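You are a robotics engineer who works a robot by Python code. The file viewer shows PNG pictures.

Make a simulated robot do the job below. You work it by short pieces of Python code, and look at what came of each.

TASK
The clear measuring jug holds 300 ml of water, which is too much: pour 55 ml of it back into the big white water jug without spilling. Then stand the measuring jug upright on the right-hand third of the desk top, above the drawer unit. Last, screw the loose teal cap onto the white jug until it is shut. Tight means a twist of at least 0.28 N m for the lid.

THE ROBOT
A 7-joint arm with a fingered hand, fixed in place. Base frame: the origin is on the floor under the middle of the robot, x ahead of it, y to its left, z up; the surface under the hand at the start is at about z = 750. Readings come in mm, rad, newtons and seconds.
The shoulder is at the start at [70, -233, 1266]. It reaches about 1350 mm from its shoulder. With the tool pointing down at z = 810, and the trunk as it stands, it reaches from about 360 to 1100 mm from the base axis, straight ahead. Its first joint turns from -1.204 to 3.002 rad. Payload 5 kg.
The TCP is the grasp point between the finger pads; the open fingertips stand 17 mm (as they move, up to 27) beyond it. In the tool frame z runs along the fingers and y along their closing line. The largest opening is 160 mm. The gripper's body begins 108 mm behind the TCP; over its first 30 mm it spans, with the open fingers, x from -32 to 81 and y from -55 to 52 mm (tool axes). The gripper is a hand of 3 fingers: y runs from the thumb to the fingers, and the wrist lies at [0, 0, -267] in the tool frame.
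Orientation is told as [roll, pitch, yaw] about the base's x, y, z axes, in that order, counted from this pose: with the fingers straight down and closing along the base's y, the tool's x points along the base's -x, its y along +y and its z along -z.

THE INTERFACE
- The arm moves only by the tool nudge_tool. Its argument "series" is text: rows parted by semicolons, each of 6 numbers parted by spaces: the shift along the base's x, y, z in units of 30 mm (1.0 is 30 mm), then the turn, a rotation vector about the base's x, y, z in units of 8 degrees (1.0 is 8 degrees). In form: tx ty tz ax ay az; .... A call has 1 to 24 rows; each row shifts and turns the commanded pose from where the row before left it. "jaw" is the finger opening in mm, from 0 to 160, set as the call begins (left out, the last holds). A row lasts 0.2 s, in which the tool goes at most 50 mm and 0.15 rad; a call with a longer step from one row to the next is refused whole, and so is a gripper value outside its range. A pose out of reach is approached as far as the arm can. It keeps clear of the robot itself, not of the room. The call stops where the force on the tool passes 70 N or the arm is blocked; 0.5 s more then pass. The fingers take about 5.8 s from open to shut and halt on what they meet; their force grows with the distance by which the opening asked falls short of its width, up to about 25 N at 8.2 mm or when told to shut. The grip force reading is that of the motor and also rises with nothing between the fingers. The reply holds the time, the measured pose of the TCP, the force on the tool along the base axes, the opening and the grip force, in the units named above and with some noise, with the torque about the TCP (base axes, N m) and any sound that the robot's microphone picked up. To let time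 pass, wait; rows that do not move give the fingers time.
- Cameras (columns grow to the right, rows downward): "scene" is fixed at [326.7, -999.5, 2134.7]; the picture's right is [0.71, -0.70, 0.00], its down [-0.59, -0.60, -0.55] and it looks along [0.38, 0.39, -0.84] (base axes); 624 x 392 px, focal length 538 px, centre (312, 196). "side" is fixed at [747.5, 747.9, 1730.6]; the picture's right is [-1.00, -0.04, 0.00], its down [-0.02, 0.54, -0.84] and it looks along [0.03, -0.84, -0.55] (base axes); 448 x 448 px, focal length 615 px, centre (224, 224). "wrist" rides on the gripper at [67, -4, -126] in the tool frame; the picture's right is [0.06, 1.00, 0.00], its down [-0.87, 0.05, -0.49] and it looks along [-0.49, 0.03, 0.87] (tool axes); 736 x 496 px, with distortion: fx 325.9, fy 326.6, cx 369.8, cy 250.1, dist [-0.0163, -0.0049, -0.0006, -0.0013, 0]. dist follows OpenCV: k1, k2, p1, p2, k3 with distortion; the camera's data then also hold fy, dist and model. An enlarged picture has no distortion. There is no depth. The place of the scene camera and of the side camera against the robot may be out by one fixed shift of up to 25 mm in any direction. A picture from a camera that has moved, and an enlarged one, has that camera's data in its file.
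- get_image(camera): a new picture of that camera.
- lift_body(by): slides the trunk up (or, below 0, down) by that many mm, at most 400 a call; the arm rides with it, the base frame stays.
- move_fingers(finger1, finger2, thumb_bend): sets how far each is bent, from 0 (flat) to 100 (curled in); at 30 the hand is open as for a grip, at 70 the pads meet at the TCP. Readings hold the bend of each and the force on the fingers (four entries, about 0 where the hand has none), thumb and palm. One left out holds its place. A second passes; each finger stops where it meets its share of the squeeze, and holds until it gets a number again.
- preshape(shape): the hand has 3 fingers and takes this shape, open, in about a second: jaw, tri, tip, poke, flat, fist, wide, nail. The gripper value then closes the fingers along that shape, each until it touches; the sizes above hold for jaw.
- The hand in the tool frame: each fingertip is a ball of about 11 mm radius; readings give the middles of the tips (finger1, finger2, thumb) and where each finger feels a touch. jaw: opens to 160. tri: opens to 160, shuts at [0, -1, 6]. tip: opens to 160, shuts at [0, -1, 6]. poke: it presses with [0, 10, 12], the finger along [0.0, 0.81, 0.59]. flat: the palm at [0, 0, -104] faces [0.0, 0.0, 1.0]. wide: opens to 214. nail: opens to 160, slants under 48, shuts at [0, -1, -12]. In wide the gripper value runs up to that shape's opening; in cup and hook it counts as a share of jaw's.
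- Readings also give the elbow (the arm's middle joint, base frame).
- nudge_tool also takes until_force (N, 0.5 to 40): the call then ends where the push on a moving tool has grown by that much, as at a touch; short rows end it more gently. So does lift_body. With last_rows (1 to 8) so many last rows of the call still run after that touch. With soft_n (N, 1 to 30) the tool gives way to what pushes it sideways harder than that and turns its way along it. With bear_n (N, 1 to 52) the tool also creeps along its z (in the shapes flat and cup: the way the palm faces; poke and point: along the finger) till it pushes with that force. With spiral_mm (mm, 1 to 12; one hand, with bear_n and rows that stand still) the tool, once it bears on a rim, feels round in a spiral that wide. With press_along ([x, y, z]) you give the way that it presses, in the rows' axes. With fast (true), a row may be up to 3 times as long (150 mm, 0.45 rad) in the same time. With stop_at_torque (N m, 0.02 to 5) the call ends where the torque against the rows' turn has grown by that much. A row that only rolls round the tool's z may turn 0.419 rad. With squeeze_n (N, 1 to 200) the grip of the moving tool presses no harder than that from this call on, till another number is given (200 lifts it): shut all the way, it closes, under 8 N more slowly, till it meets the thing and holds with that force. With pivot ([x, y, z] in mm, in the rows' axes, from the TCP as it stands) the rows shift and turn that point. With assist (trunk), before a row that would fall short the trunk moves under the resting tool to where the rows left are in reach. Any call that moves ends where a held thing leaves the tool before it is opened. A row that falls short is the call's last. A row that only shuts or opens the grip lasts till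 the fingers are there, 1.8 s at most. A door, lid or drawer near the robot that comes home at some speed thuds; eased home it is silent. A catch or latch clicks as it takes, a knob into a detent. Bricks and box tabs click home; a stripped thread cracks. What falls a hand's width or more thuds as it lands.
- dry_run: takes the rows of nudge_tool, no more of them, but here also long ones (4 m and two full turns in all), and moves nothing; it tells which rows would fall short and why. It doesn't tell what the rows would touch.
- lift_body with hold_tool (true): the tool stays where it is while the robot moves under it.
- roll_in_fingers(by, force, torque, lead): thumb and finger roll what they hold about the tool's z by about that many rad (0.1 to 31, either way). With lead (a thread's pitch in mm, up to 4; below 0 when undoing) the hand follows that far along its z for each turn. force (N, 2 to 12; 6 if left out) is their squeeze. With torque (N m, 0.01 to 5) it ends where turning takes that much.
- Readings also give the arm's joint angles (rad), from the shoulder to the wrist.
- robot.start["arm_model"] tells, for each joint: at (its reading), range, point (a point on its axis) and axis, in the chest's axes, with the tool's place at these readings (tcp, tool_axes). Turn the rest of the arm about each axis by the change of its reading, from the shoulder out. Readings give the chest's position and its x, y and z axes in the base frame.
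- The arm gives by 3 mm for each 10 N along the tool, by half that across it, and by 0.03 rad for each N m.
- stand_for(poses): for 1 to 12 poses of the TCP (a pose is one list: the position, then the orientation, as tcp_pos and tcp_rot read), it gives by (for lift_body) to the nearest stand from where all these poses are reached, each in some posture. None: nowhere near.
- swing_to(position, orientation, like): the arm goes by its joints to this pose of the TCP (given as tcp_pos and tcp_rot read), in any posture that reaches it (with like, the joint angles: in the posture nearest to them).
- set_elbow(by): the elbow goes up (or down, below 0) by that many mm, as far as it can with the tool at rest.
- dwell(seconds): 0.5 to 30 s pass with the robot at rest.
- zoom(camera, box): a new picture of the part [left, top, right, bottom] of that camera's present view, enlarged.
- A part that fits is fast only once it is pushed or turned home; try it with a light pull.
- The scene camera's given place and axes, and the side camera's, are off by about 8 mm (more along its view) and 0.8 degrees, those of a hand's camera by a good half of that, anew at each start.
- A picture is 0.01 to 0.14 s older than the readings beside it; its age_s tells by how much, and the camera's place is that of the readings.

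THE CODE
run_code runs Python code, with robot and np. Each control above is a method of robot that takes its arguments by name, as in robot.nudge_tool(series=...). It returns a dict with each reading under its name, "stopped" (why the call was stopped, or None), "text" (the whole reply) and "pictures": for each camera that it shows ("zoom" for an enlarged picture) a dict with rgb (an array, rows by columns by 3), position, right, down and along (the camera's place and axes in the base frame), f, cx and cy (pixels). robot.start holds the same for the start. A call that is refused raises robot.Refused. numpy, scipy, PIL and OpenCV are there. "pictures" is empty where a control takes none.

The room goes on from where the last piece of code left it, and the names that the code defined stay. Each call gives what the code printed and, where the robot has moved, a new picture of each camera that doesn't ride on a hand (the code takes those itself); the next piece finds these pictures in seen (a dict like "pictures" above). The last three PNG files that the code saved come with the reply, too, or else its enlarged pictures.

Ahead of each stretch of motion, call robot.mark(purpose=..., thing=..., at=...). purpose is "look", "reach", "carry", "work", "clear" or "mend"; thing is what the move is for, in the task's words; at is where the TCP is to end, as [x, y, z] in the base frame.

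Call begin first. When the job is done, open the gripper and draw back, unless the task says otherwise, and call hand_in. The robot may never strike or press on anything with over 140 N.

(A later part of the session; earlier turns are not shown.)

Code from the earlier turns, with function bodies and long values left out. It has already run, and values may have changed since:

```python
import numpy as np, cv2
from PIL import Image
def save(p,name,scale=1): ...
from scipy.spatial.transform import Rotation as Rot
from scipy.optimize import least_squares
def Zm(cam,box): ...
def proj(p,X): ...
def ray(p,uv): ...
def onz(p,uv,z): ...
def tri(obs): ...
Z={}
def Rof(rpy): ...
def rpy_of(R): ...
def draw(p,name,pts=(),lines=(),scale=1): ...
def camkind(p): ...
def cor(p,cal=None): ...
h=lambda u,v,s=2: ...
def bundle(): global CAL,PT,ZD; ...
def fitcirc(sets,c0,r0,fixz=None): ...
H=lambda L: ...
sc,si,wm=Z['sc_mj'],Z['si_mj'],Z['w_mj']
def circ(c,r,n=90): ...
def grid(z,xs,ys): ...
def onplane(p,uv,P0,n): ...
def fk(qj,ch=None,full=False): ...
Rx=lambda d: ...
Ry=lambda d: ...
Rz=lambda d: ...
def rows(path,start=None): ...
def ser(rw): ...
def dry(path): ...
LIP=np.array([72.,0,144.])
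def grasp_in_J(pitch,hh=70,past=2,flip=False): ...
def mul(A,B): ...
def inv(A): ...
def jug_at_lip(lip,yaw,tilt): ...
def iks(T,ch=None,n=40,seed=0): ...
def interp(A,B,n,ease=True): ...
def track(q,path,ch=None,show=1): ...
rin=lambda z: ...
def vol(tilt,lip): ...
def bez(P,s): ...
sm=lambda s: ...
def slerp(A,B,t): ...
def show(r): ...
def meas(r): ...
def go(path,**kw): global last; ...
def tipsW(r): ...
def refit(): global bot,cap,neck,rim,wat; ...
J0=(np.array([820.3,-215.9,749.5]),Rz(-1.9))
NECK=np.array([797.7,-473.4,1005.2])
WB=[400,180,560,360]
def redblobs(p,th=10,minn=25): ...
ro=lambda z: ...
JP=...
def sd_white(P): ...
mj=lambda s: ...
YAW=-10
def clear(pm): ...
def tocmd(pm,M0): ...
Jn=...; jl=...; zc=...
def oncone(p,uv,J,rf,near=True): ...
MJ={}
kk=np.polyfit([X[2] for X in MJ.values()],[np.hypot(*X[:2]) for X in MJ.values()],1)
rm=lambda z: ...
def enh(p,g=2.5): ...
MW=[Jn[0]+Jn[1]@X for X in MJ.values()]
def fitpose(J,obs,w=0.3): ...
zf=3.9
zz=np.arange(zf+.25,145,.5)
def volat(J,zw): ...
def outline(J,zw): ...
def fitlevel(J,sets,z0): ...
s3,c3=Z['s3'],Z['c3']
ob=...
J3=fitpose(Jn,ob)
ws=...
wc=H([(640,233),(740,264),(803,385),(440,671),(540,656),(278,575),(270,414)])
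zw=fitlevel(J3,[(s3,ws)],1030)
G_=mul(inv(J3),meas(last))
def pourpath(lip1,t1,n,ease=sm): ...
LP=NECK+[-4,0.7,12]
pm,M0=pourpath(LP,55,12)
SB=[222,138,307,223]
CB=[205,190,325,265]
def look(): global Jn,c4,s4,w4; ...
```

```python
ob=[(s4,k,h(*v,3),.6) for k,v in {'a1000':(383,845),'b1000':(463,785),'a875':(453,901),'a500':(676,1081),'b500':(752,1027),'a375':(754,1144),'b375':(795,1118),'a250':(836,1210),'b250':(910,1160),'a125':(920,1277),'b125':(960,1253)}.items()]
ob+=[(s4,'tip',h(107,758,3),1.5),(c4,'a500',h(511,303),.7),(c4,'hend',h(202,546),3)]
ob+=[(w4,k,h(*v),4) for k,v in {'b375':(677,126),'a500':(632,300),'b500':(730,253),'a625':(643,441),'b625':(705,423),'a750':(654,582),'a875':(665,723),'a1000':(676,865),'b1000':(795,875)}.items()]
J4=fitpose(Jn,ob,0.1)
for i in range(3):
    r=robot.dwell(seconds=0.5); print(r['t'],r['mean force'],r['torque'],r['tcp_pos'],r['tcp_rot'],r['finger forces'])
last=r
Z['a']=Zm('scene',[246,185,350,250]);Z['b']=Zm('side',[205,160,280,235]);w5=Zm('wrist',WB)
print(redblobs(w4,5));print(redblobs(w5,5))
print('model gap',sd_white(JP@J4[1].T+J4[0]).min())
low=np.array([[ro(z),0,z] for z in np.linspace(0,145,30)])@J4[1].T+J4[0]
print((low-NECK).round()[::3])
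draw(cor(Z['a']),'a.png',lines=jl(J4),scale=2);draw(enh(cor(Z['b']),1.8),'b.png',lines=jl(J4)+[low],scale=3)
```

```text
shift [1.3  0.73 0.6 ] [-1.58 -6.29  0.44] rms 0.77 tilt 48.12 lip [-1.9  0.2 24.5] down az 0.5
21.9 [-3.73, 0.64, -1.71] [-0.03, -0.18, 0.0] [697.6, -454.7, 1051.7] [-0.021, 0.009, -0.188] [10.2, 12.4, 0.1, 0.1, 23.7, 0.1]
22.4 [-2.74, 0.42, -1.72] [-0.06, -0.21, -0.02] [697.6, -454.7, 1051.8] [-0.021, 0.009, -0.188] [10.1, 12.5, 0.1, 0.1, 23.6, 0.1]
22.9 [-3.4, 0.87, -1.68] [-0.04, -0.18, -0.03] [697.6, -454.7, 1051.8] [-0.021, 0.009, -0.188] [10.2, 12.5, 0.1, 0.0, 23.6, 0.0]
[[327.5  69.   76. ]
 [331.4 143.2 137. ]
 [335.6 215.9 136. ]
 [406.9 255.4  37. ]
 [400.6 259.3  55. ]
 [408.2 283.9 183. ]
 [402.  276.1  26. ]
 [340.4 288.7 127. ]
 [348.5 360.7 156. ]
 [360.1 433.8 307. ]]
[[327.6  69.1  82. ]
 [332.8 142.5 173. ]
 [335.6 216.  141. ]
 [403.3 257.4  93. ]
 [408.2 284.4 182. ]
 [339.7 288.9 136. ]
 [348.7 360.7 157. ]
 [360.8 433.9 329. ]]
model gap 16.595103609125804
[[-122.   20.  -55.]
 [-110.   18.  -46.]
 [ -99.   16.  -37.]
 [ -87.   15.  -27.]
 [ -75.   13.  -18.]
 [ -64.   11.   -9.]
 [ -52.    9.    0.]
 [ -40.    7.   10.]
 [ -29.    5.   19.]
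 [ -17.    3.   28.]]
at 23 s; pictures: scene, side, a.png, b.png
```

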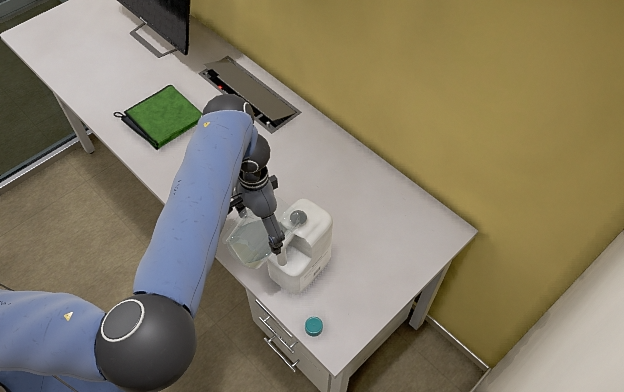

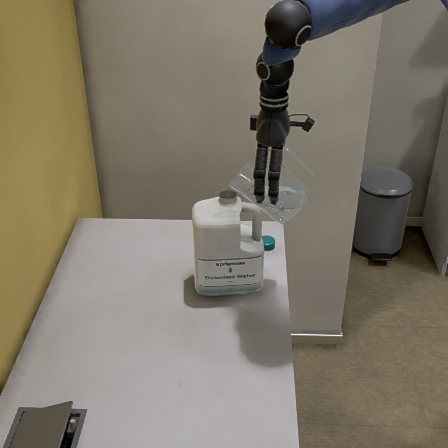

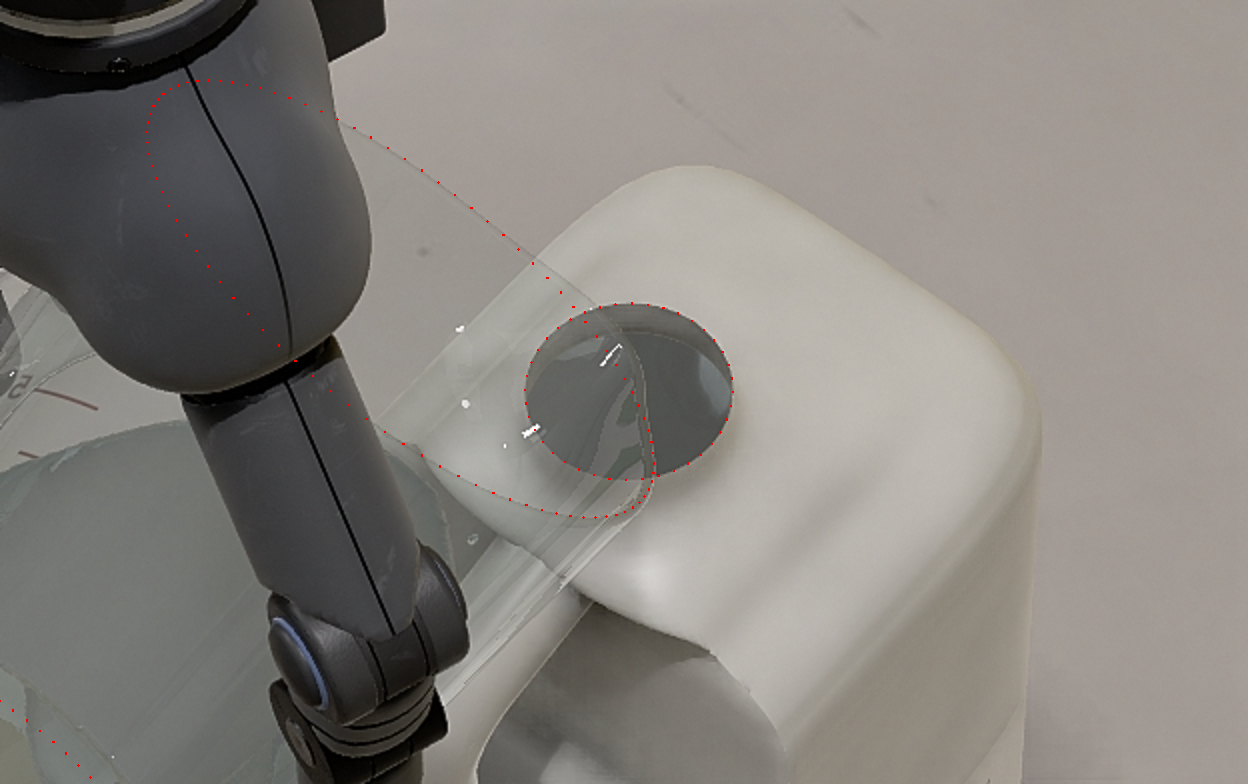

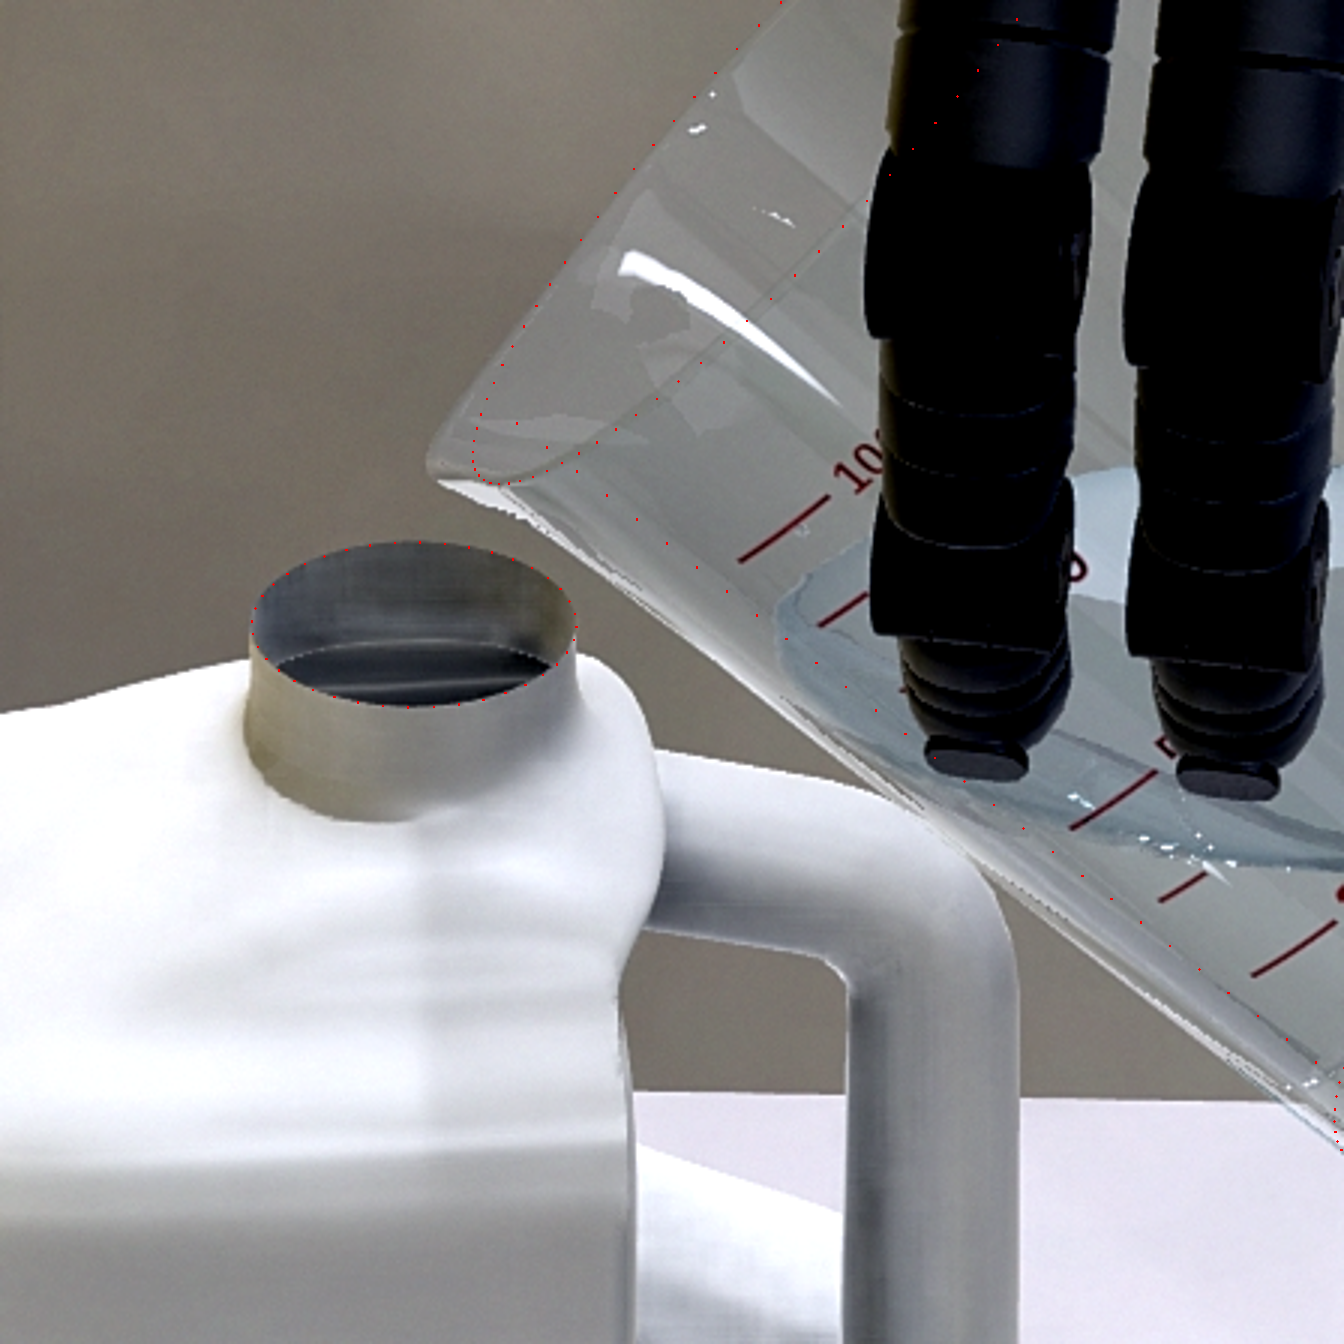

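```python
G_=mul(inv(J4),meas(last))
LP=NECK+[-4.5,1.0,25]
pm,M0=pourpath(LP,54,8); print(clear(pm))
pc=tocmd(pm,M0)
r=go(pc+[pc[-1]]*3)
look()
```

```text
[17. 17. 18. 19. 20. 21. 21. 21.]
{'t': 25.1, 'tcp_pos': [699.7, -454.1, 1063.0], 'tcp_rot': [-0.012, 0.116, -0.186], 'ft_force': [-0.1, -0.6, -4.3], 'mean force': [-0.21, -0.21, -4.8], 'torque': [0.0, -0.08, -0.02], 'grip_width': 101.1, 'grip_force': 25.1, 'finger forces': [10.2, 13.3, 0.0, 0.1, 23.0, 0.0], 'fingertips': [[15.4, 59.2, 7.0], [-14.7, 61.5, 6.0], [-0.1, -64.3, 5.3]], 'joint angles': [2.313, 0.899, -2.332, 1.799, -1.421, 0.471, 0.927], 'elbow': [362.2, -653.6, 1498.8], 'chest position': [5.4, -5.7, 1265.2]}
EXTRA ['touch: [[14.4, 50.6, 7.9], [-14.9, 54.8, 5.4], [-1.3, -56.1, 5.5]]', "joints allow a turn about the tool's z of: [2.094, -3.84]"]
  err [-0.9  2.2  1.5] [ 0.2  -0.09  0.27]
tilt 54.24 lip [-2.6  1.8 25.1]
at 26 s; pictures: scene, side, a.png, b.png, c.png
```

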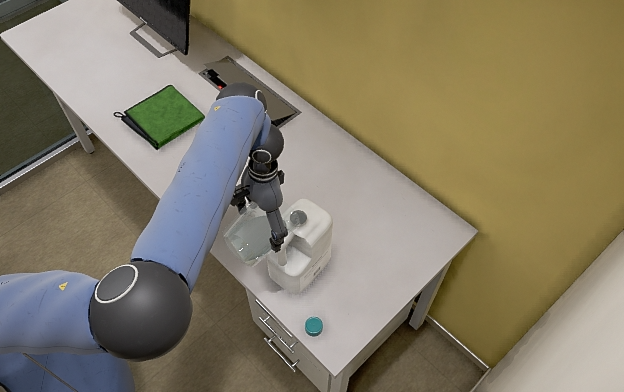

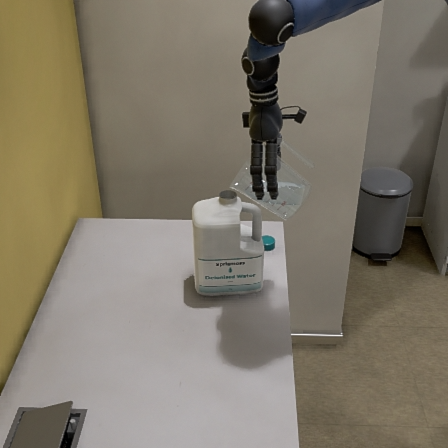

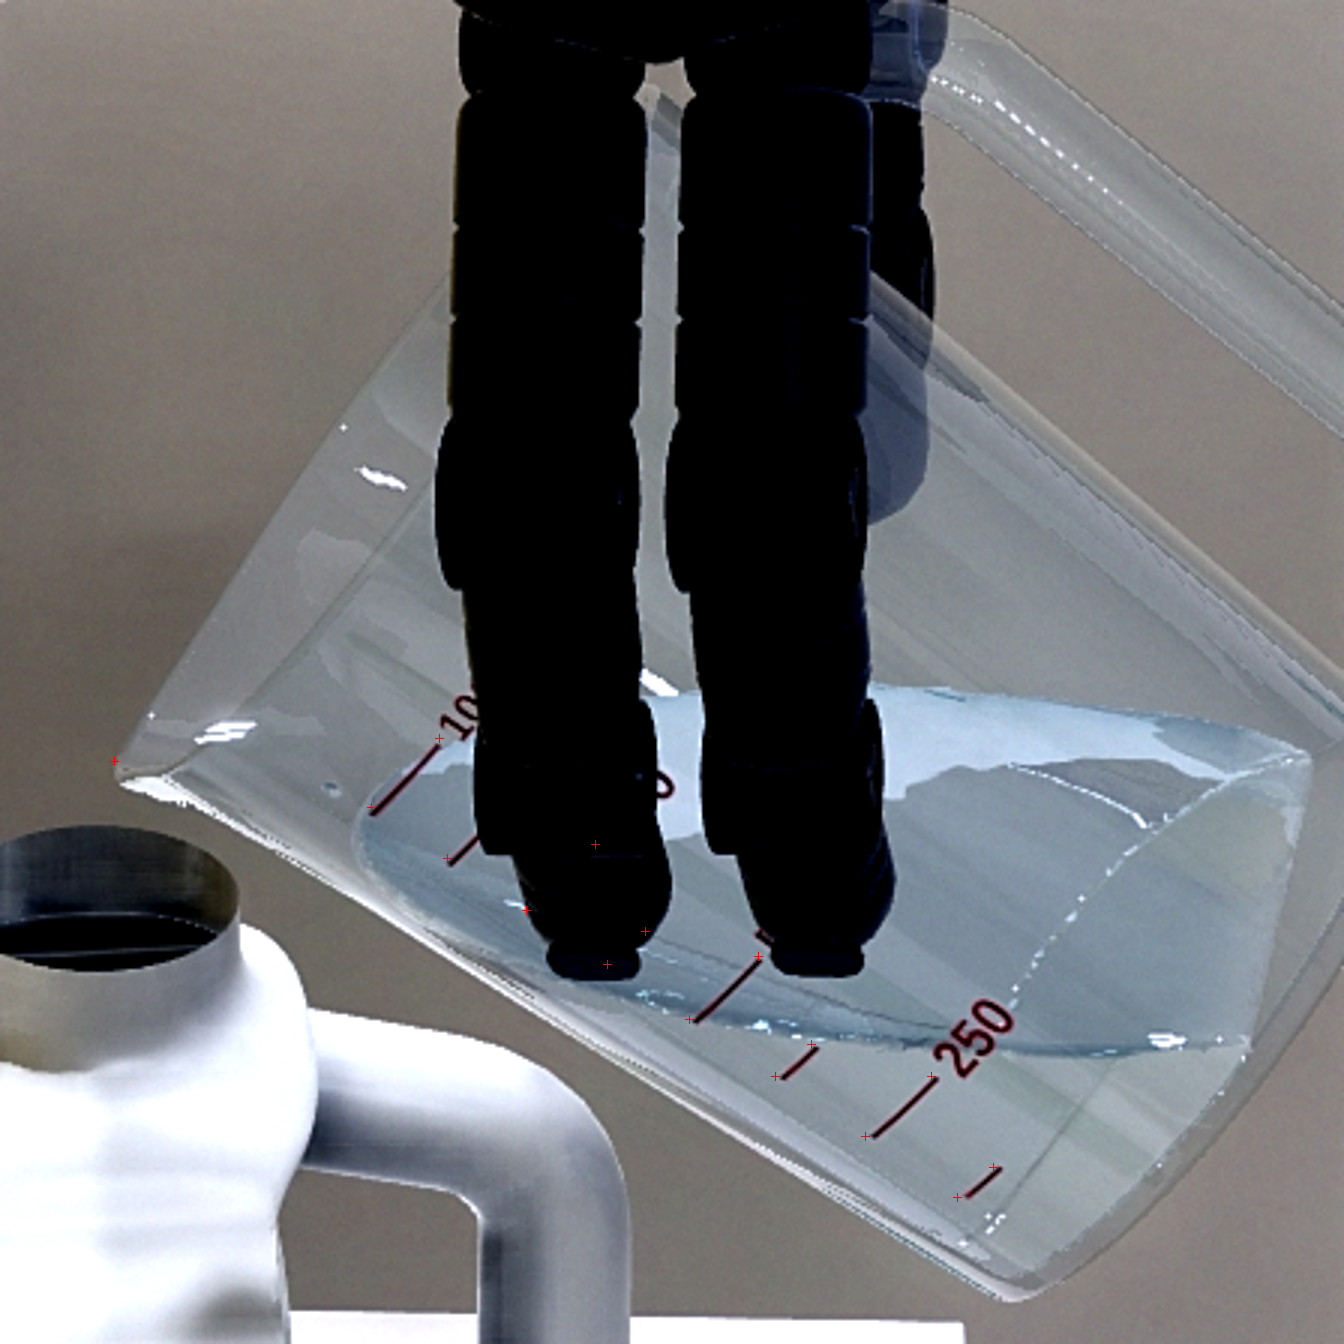

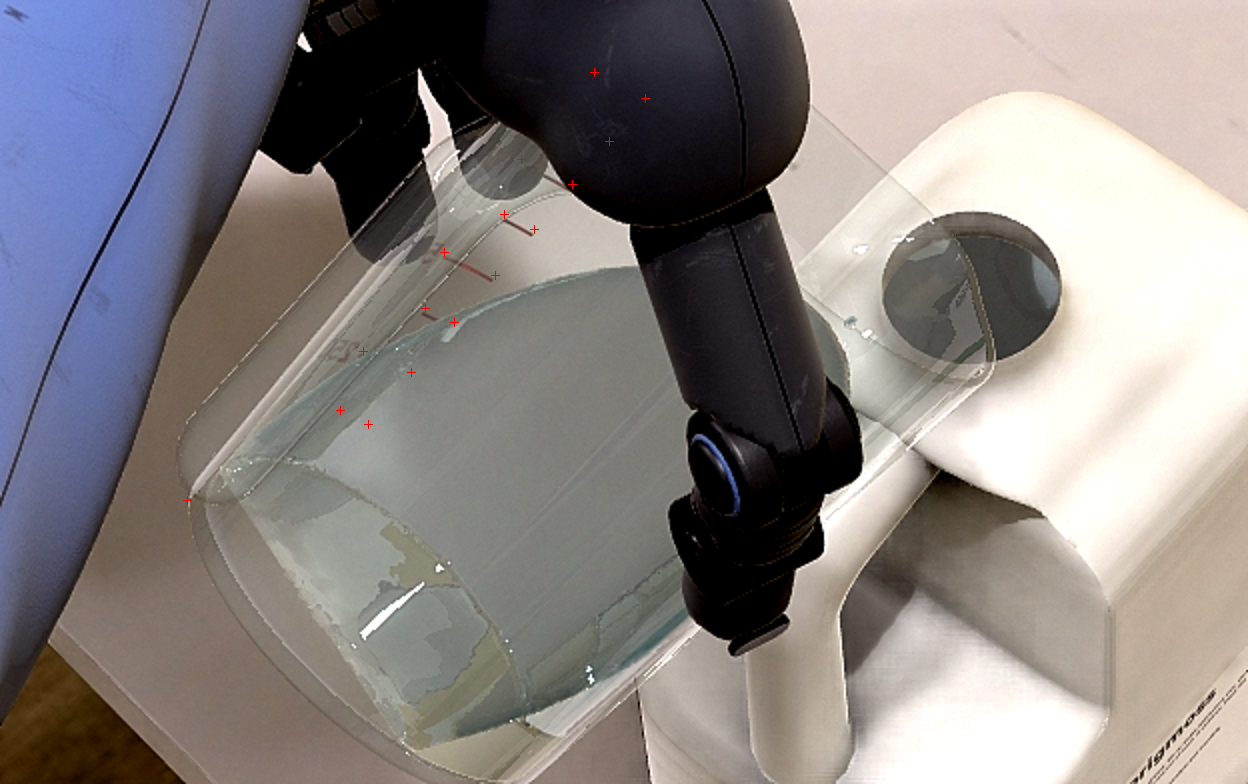

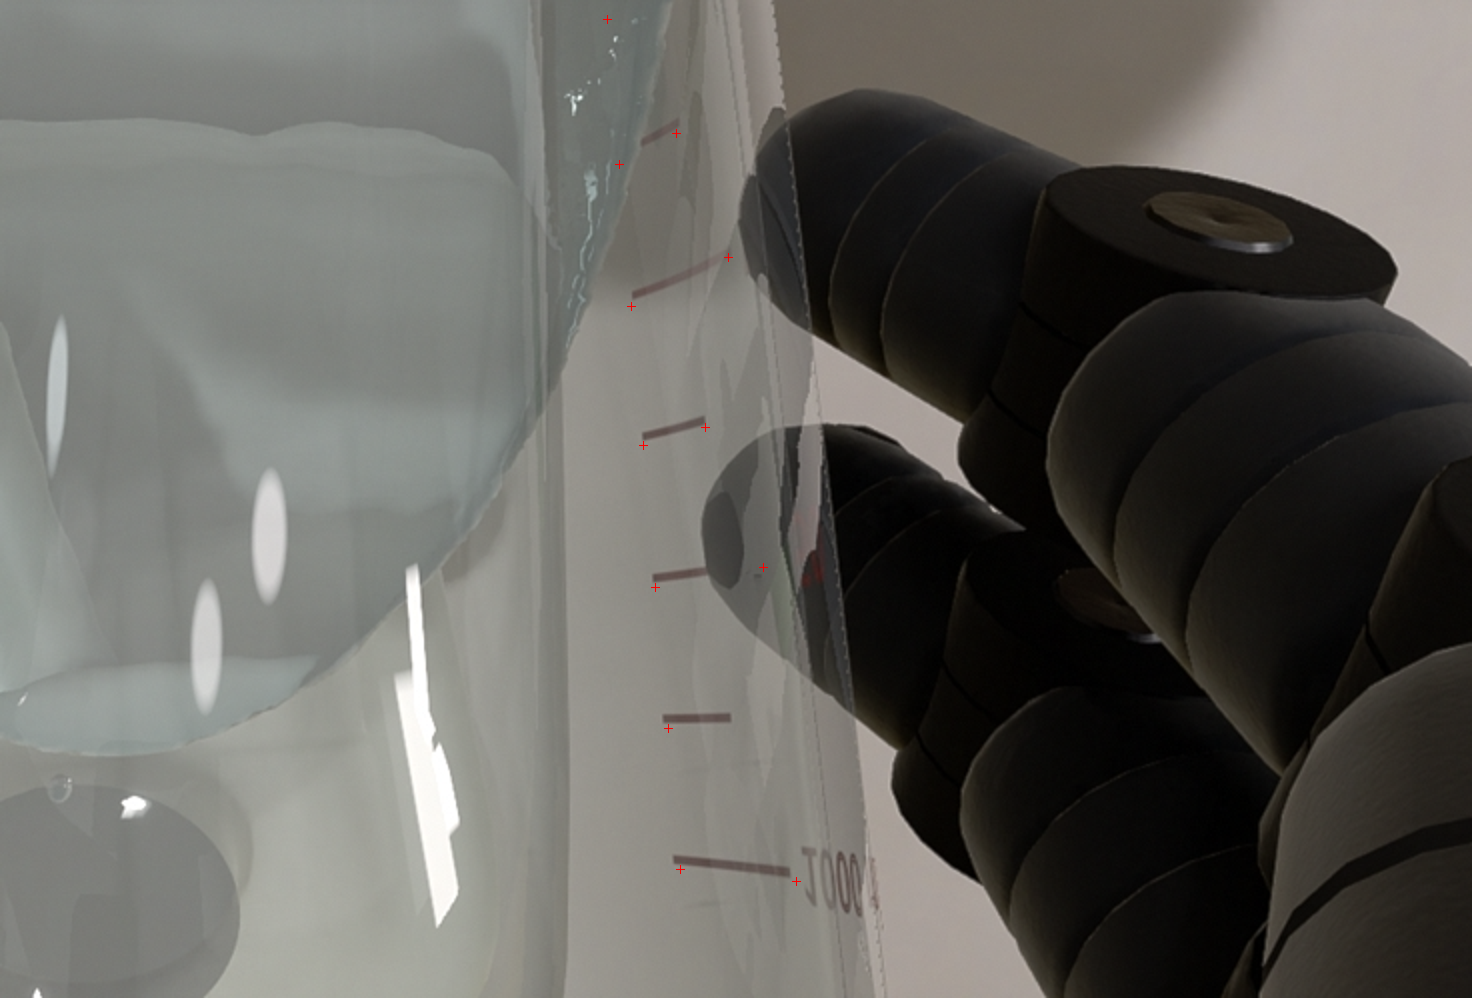

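```python
ob=[(s4,k,h(*v,3),.6) for k,v in {'a1000':(372,815),'b1000':(439,744),'a875':(449,866),'a500':(694,1023),'b500':(761,960),'a375':(781,1079),'b375':(817,1047),'a250':(872,1138),'b250':(937,1077),'a125':(965,1198),'b125':(1001,1167)}.items()]
ob+=[(s4,'tip',h(114,772,3),1.5),(c4,'a500',h(493,281),.7),(c4,'a625',h(532,236),.7)]
WOB={'b375':(679,122),'a500':(632,296),'a625':(642,437),'b625':(705,419),'a750':(653,578),'a875':(663,719),'a1000':(673,860),'b1000':(790,873)}
ob+=[(w4,k,h(*v),4) for k,v in WOB.items()]
J5=fitpose(Jn,ob,0.2)
ws=[h(*v,3) for v in [(353,845),(420,923),(520,973),(700,1023),(850,1045),(1050,1056),(1200,1047),(1280,900),(1150,711),(950,688)]]
zw=fitlevel(J5,[(s4,ws)],1025)
fitlevel(J5,[(c4,H([(600,268),(500,296),(300,401),(850,372),(500,722),(600,688),(325,620)]))],1025)
draw(enh(cor(s4)),'a.png',[J5[0]+J5[1]@X for X in MJ.values()],lines=[outline(J5,zw)]+jl(J5),scale=3)
G_=mul(inv(J5),meas(last))
Z['a']=Zm('wrist',[300,290,423,373]); draw(enh(cor(Z['a'])),'b.png',[J5[0]+J5[1]@LIP],lines=[circ(NECK,21,40)],scale=1.5)
```

```text
shift [-0.32 -0.24 -0.67] [0.15 0.87 0.04] rms 0.49 tilt 55.13 lip [-3.2  1.6 23. ] down az -0.3
level [1026.24] vol 300.5 res [-1.6  0.2  1.4  2.1  1.6  0.4 -1.6 -0.4  1.8  0.8] lip above water 1.9
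level [1025.23] vol 288.7 res [-0.  -0.1  0.7 -0.8 -1.5  1.1 -0.2] lip above water 2.9
at 26 s; pictures: a.png, b.png
```

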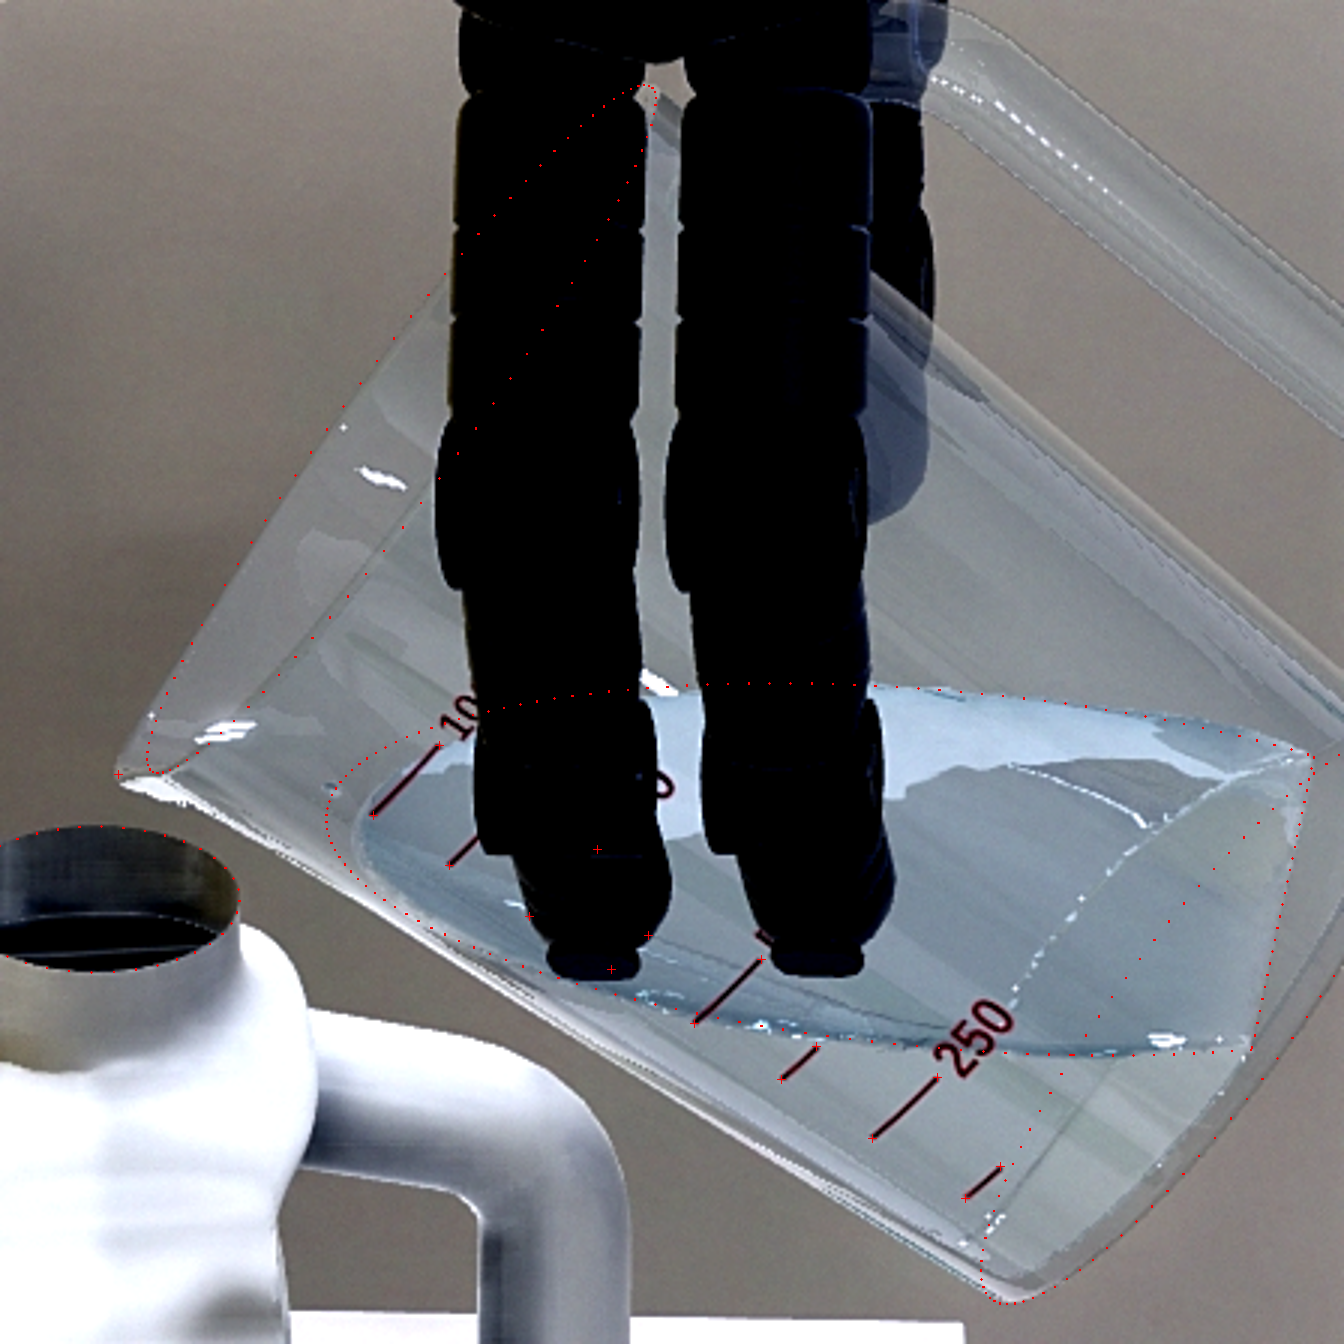

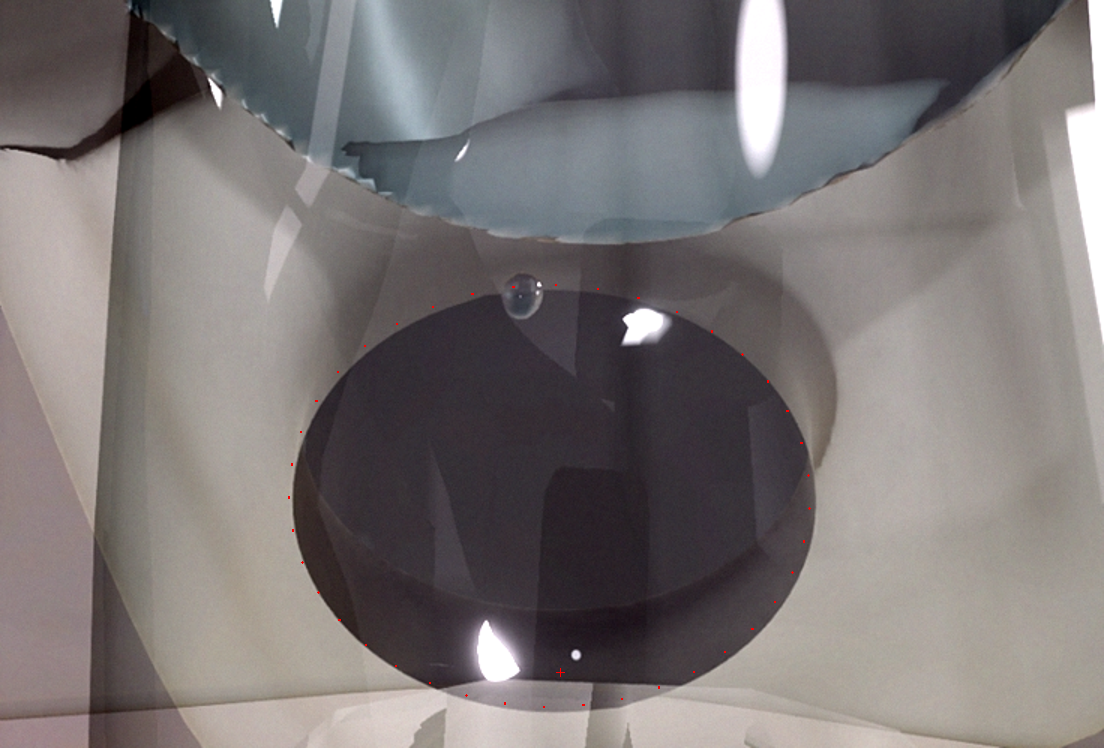

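```python
LP=NECK+[-2.5,0.6,23]
pm,M0=pourpath(LP,58.5,10)
pc=tocmd(pm,M0)
r=go(pc+[pc[-1]]*2)
def look2(vols=(300,245)):
    global s4,c4,w4,w6,s6,Jn
    Jn=mul(meas(last),inv(G_))
    s6=Zm('side',[200,150,275,225]);s4=Zm('side',SB);c4=Zm('scene',CB);w4=Zm('wrist',WB);w6=Zm('wrist',[280,260,460,382])
    MW=[Jn[0]+Jn[1]@X for X in MJ.values()]
    draw(enh(cor(s4),2),'a.png',MW,scale=3);draw(enh(cor(c4),1.7),'b.png',MW,scale=2)
    im=Image.new('RGB',(1400,672));im.paste(Image.fromarray(enh(s6,1.6)['rgb']).resize((672,672),Image.BICUBIC),(0,0));im.paste(Image.fromarray(enh(w6,2)['rgb']),(672,80));im.save('c.png')
    print('tilt',np.degrees(np.arccos(Jn[1][2,2])).round(2),'lip',(Jn[0]+Jn[1]@LIP-NECK).round(1)); print(redblobs(w4,5,100).tolist())
print(redblobs(w4,5,100).tolist())
look2()
```

```text
{'t': 28.6, 'tcp_pos': [702.9, -455.7, 1069.2], 'tcp_rot': [-0.021, 0.177, -0.197], 'ft_force': [0.2, -0.2, -4.0], 'mean force': [-0.24, -0.07, -4.8], 'torque': [0.02, -0.06, 0.0], 'grip_width': 101.1, 'grip_force': 25.6, 'finger forces': [10.1, 13.2, 0.0, 0.1, 22.9, 0.0], 'fingertips': [[15.4, 59.2, 7.0], [-14.7, 61.5, 6.0], [-0.1, -64.3, 5.3]], 'joint angles': [2.34, 0.836, -2.41, 1.749, -1.407, 0.562, 0.897], 'elbow': [372.8, -631.4, 1519.9], 'chest position': [6.8, -7.6, 1265.4]}
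EXTRA ['touch: [[15.1, 51.2, 7.7], [-15.2, 55.1, 5.1], [-1.2, -56.2, 5.7]]', "joints allow a turn about the tool's z of: [2.094, -3.84]"]
  err [-0.8  1.3  2.1] [0.07 0.07 0.09]
[[334.2, 140.1, 195.0], [335.2, 214.3, 132.0], [406.4, 284.3, 228.0], [339.5, 286.9, 141.0], [347.3, 358.7, 169.0], [362.4, 432.0, 264.0]]
tilt 58.63 lip [-2.5 -0.8 23.3]
[[335.0, 139.7, 197.0], [335.1, 214.3, 142.0], [406.4, 284.5, 223.0], [339.2, 287.0, 133.0], [347.3, 358.8, 169.0], [363.4, 432.2, 266.0]]
at 29 s; pictures: scene, side, a.png, b.png, c.png
```

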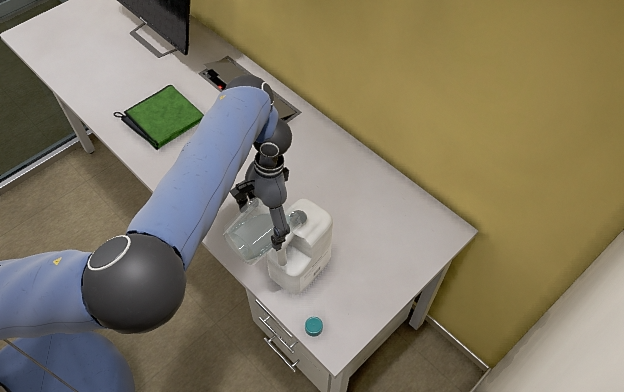

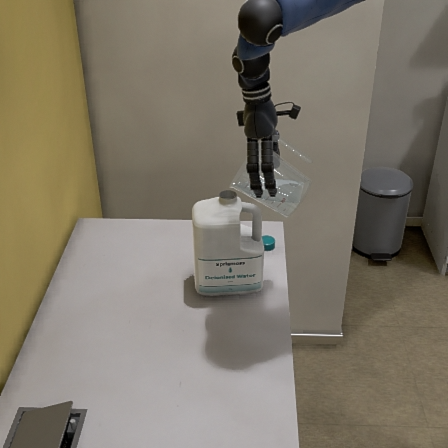

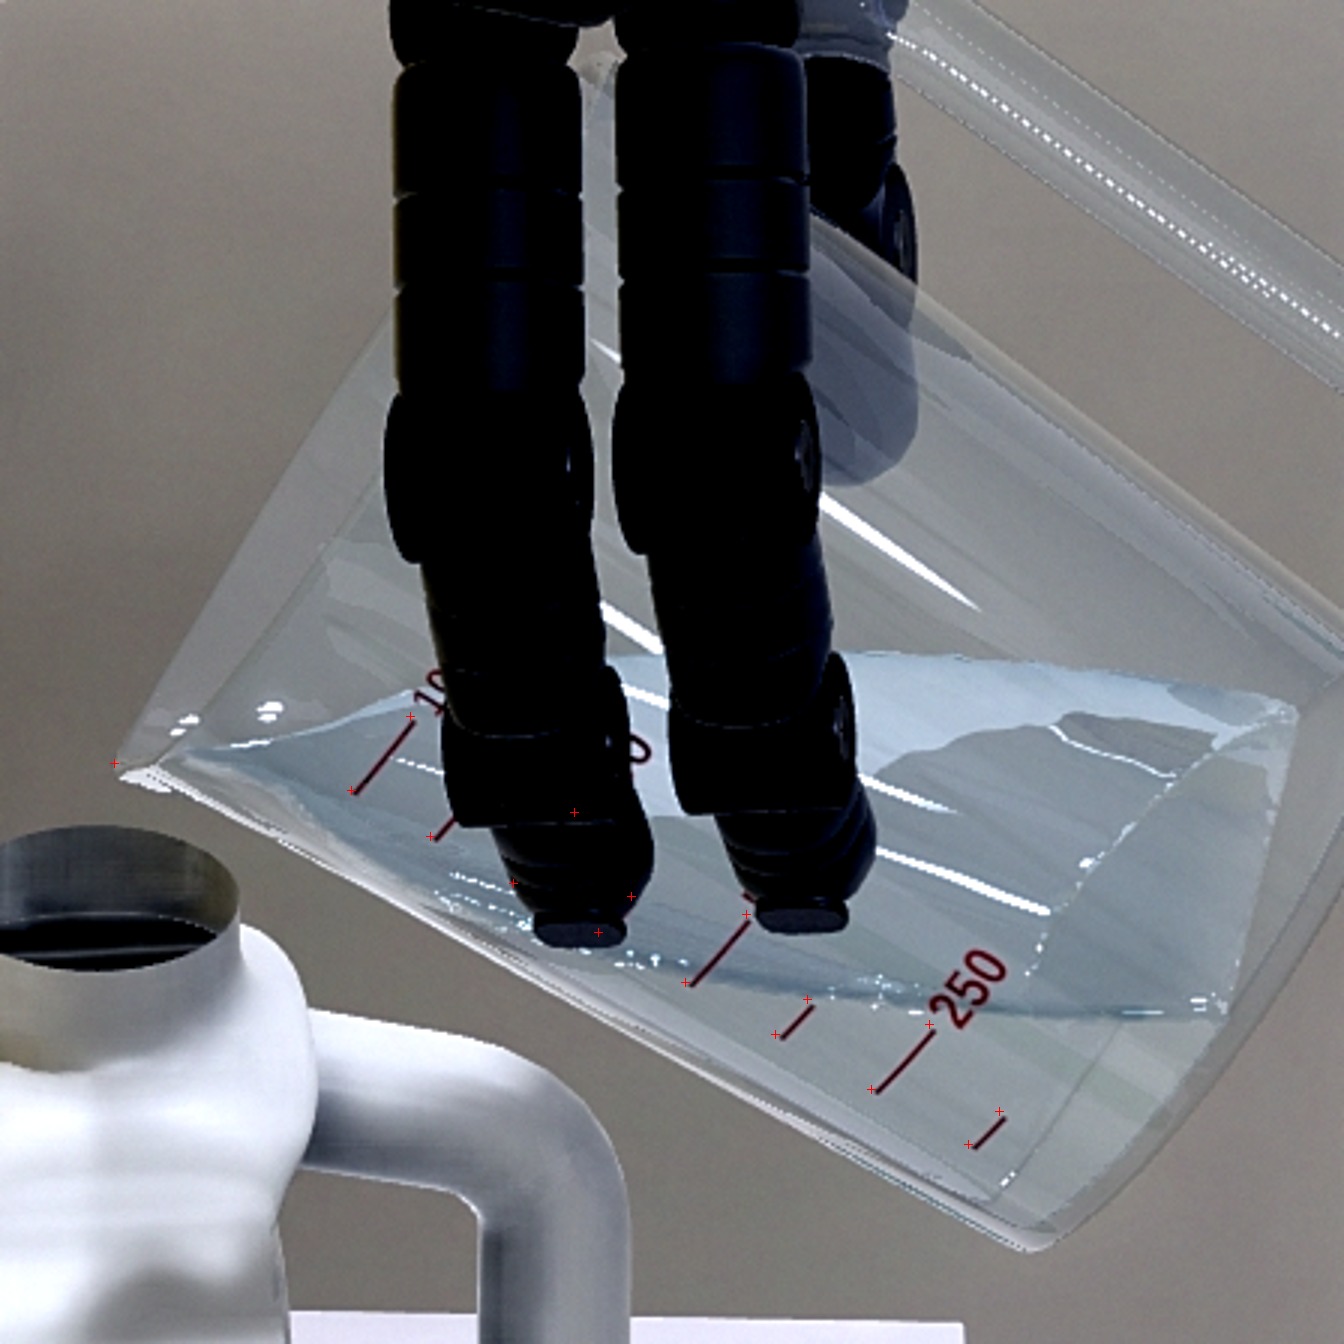

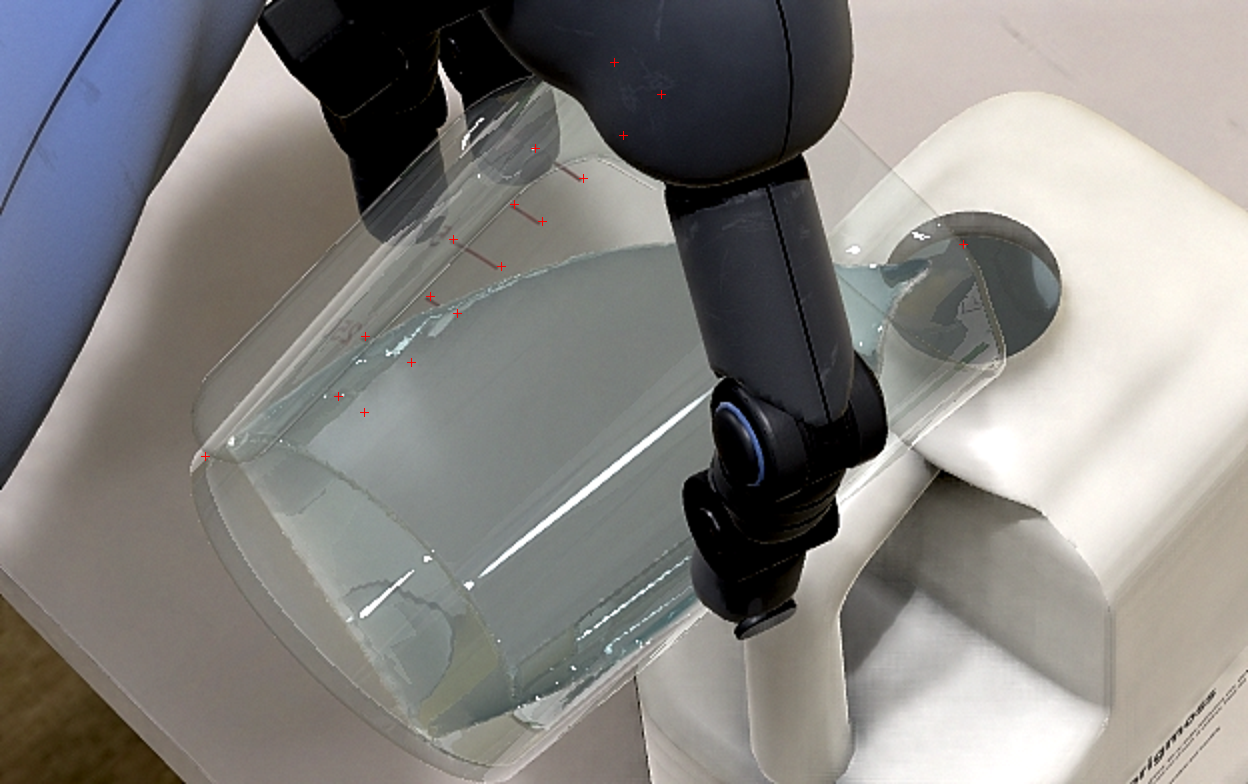

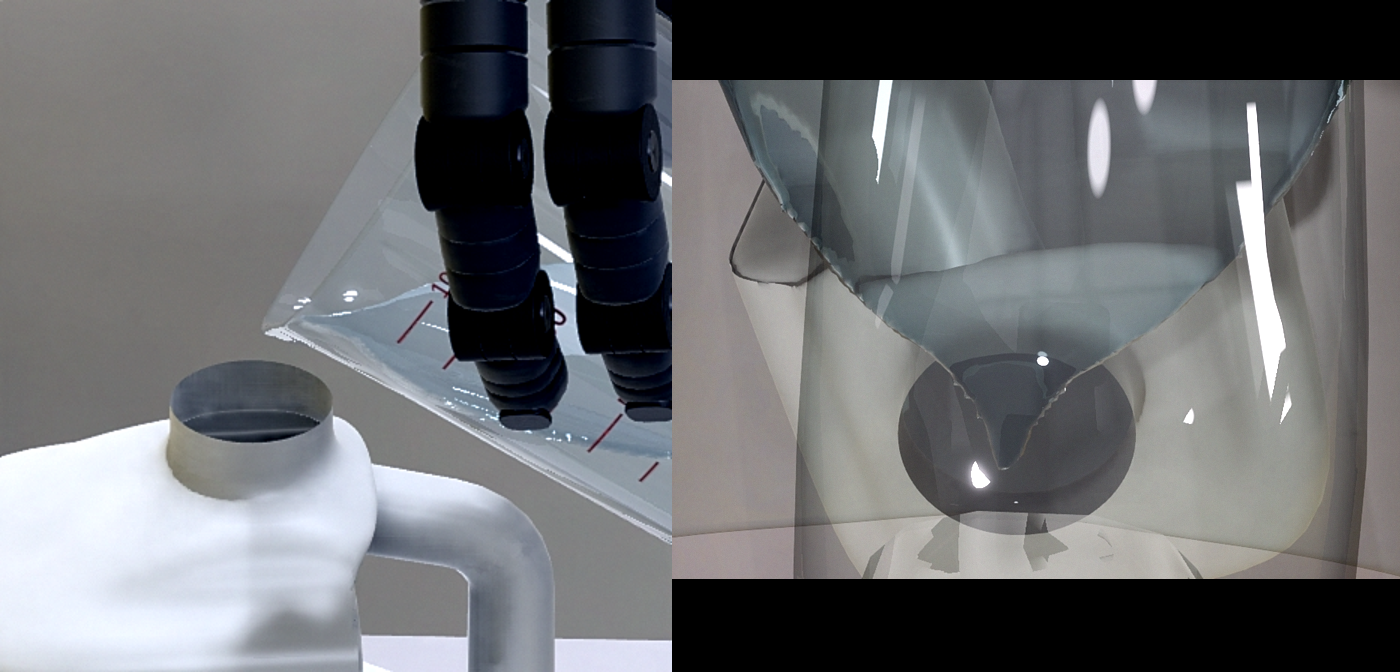

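```python
def measure(mk,ws,wc=None,ck={}):
    ob=[(s4,k,h(*v,3),.6) for k,v in mk.items()]+[(c4,k,h(*v),.7) for k,v in ck.items()]+[(w4,k,h(*v),4) for k,v in WOB.items()]
    J=fitpose(Jn,ob,0.5)
    zw=fitlevel(J,[(s4,[h(*v,3) for v in ws])],1030)
    if wc: fitlevel(J,[(c4,H(wc))],1030)
    return J,zw
keep=(s4,c4,w4,Jn)
LP=NECK+[-2.0,1.0,22]
pm,M0=pourpath(LP,61.5,6)
pc=tocmd(pm,M0)
r=go(pc+[pc[-1]]*2)
look2()
```

```text
{'t': 30.6, 'tcp_pos': [704.9, -454.7, 1070.0], 'tcp_rot': [-0.022, 0.222, -0.199], 'ft_force': [0.3, -0.3, -4.9], 'mean force': [0.25, 0.33, -4.5], 'torque': [0.01, -0.05, 0.0], 'grip_width': 101.1, 'grip_force': 25.5, 'finger forces': [10.2, 13.3, 0.0, 0.1, 22.9, 0.0], 'fingertips': [[15.4, 59.2, 7.0], [-14.7, 61.5, 6.0], [-0.1, -64.3, 5.3]], 'joint angles': [2.323, 0.808, -2.416, 1.707, -1.433, 0.609, 0.86], 'elbow': [386.7, -622.1, 1521.3], 'chest position': [6.9, -7.5, 1265.4]}
EXTRA ['touch: [[13.7, 50.3, 8.2], [-15.0, 54.9, 5.2], [-2.2, -56.0, 5.9]]', "joints allow a turn about the tool's z of: [2.094, -3.84]"]
  err [-1.3  1.2 -0.4] [-0.14 -0.19 -0.17]
tilt 61.21 lip [-2.4  0.4 20. ]
[[322.8, 68.8, 101.0], [336.2, 138.6, 211.0], [334.6, 213.8, 157.0], [406.3, 284.0, 229.0], [338.7, 286.4, 137.0], [346.1, 358.2, 180.0], [361.8, 431.4, 281.0]]
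at 33 s; pictures: scene, side, a.png, b.png, c.png
```

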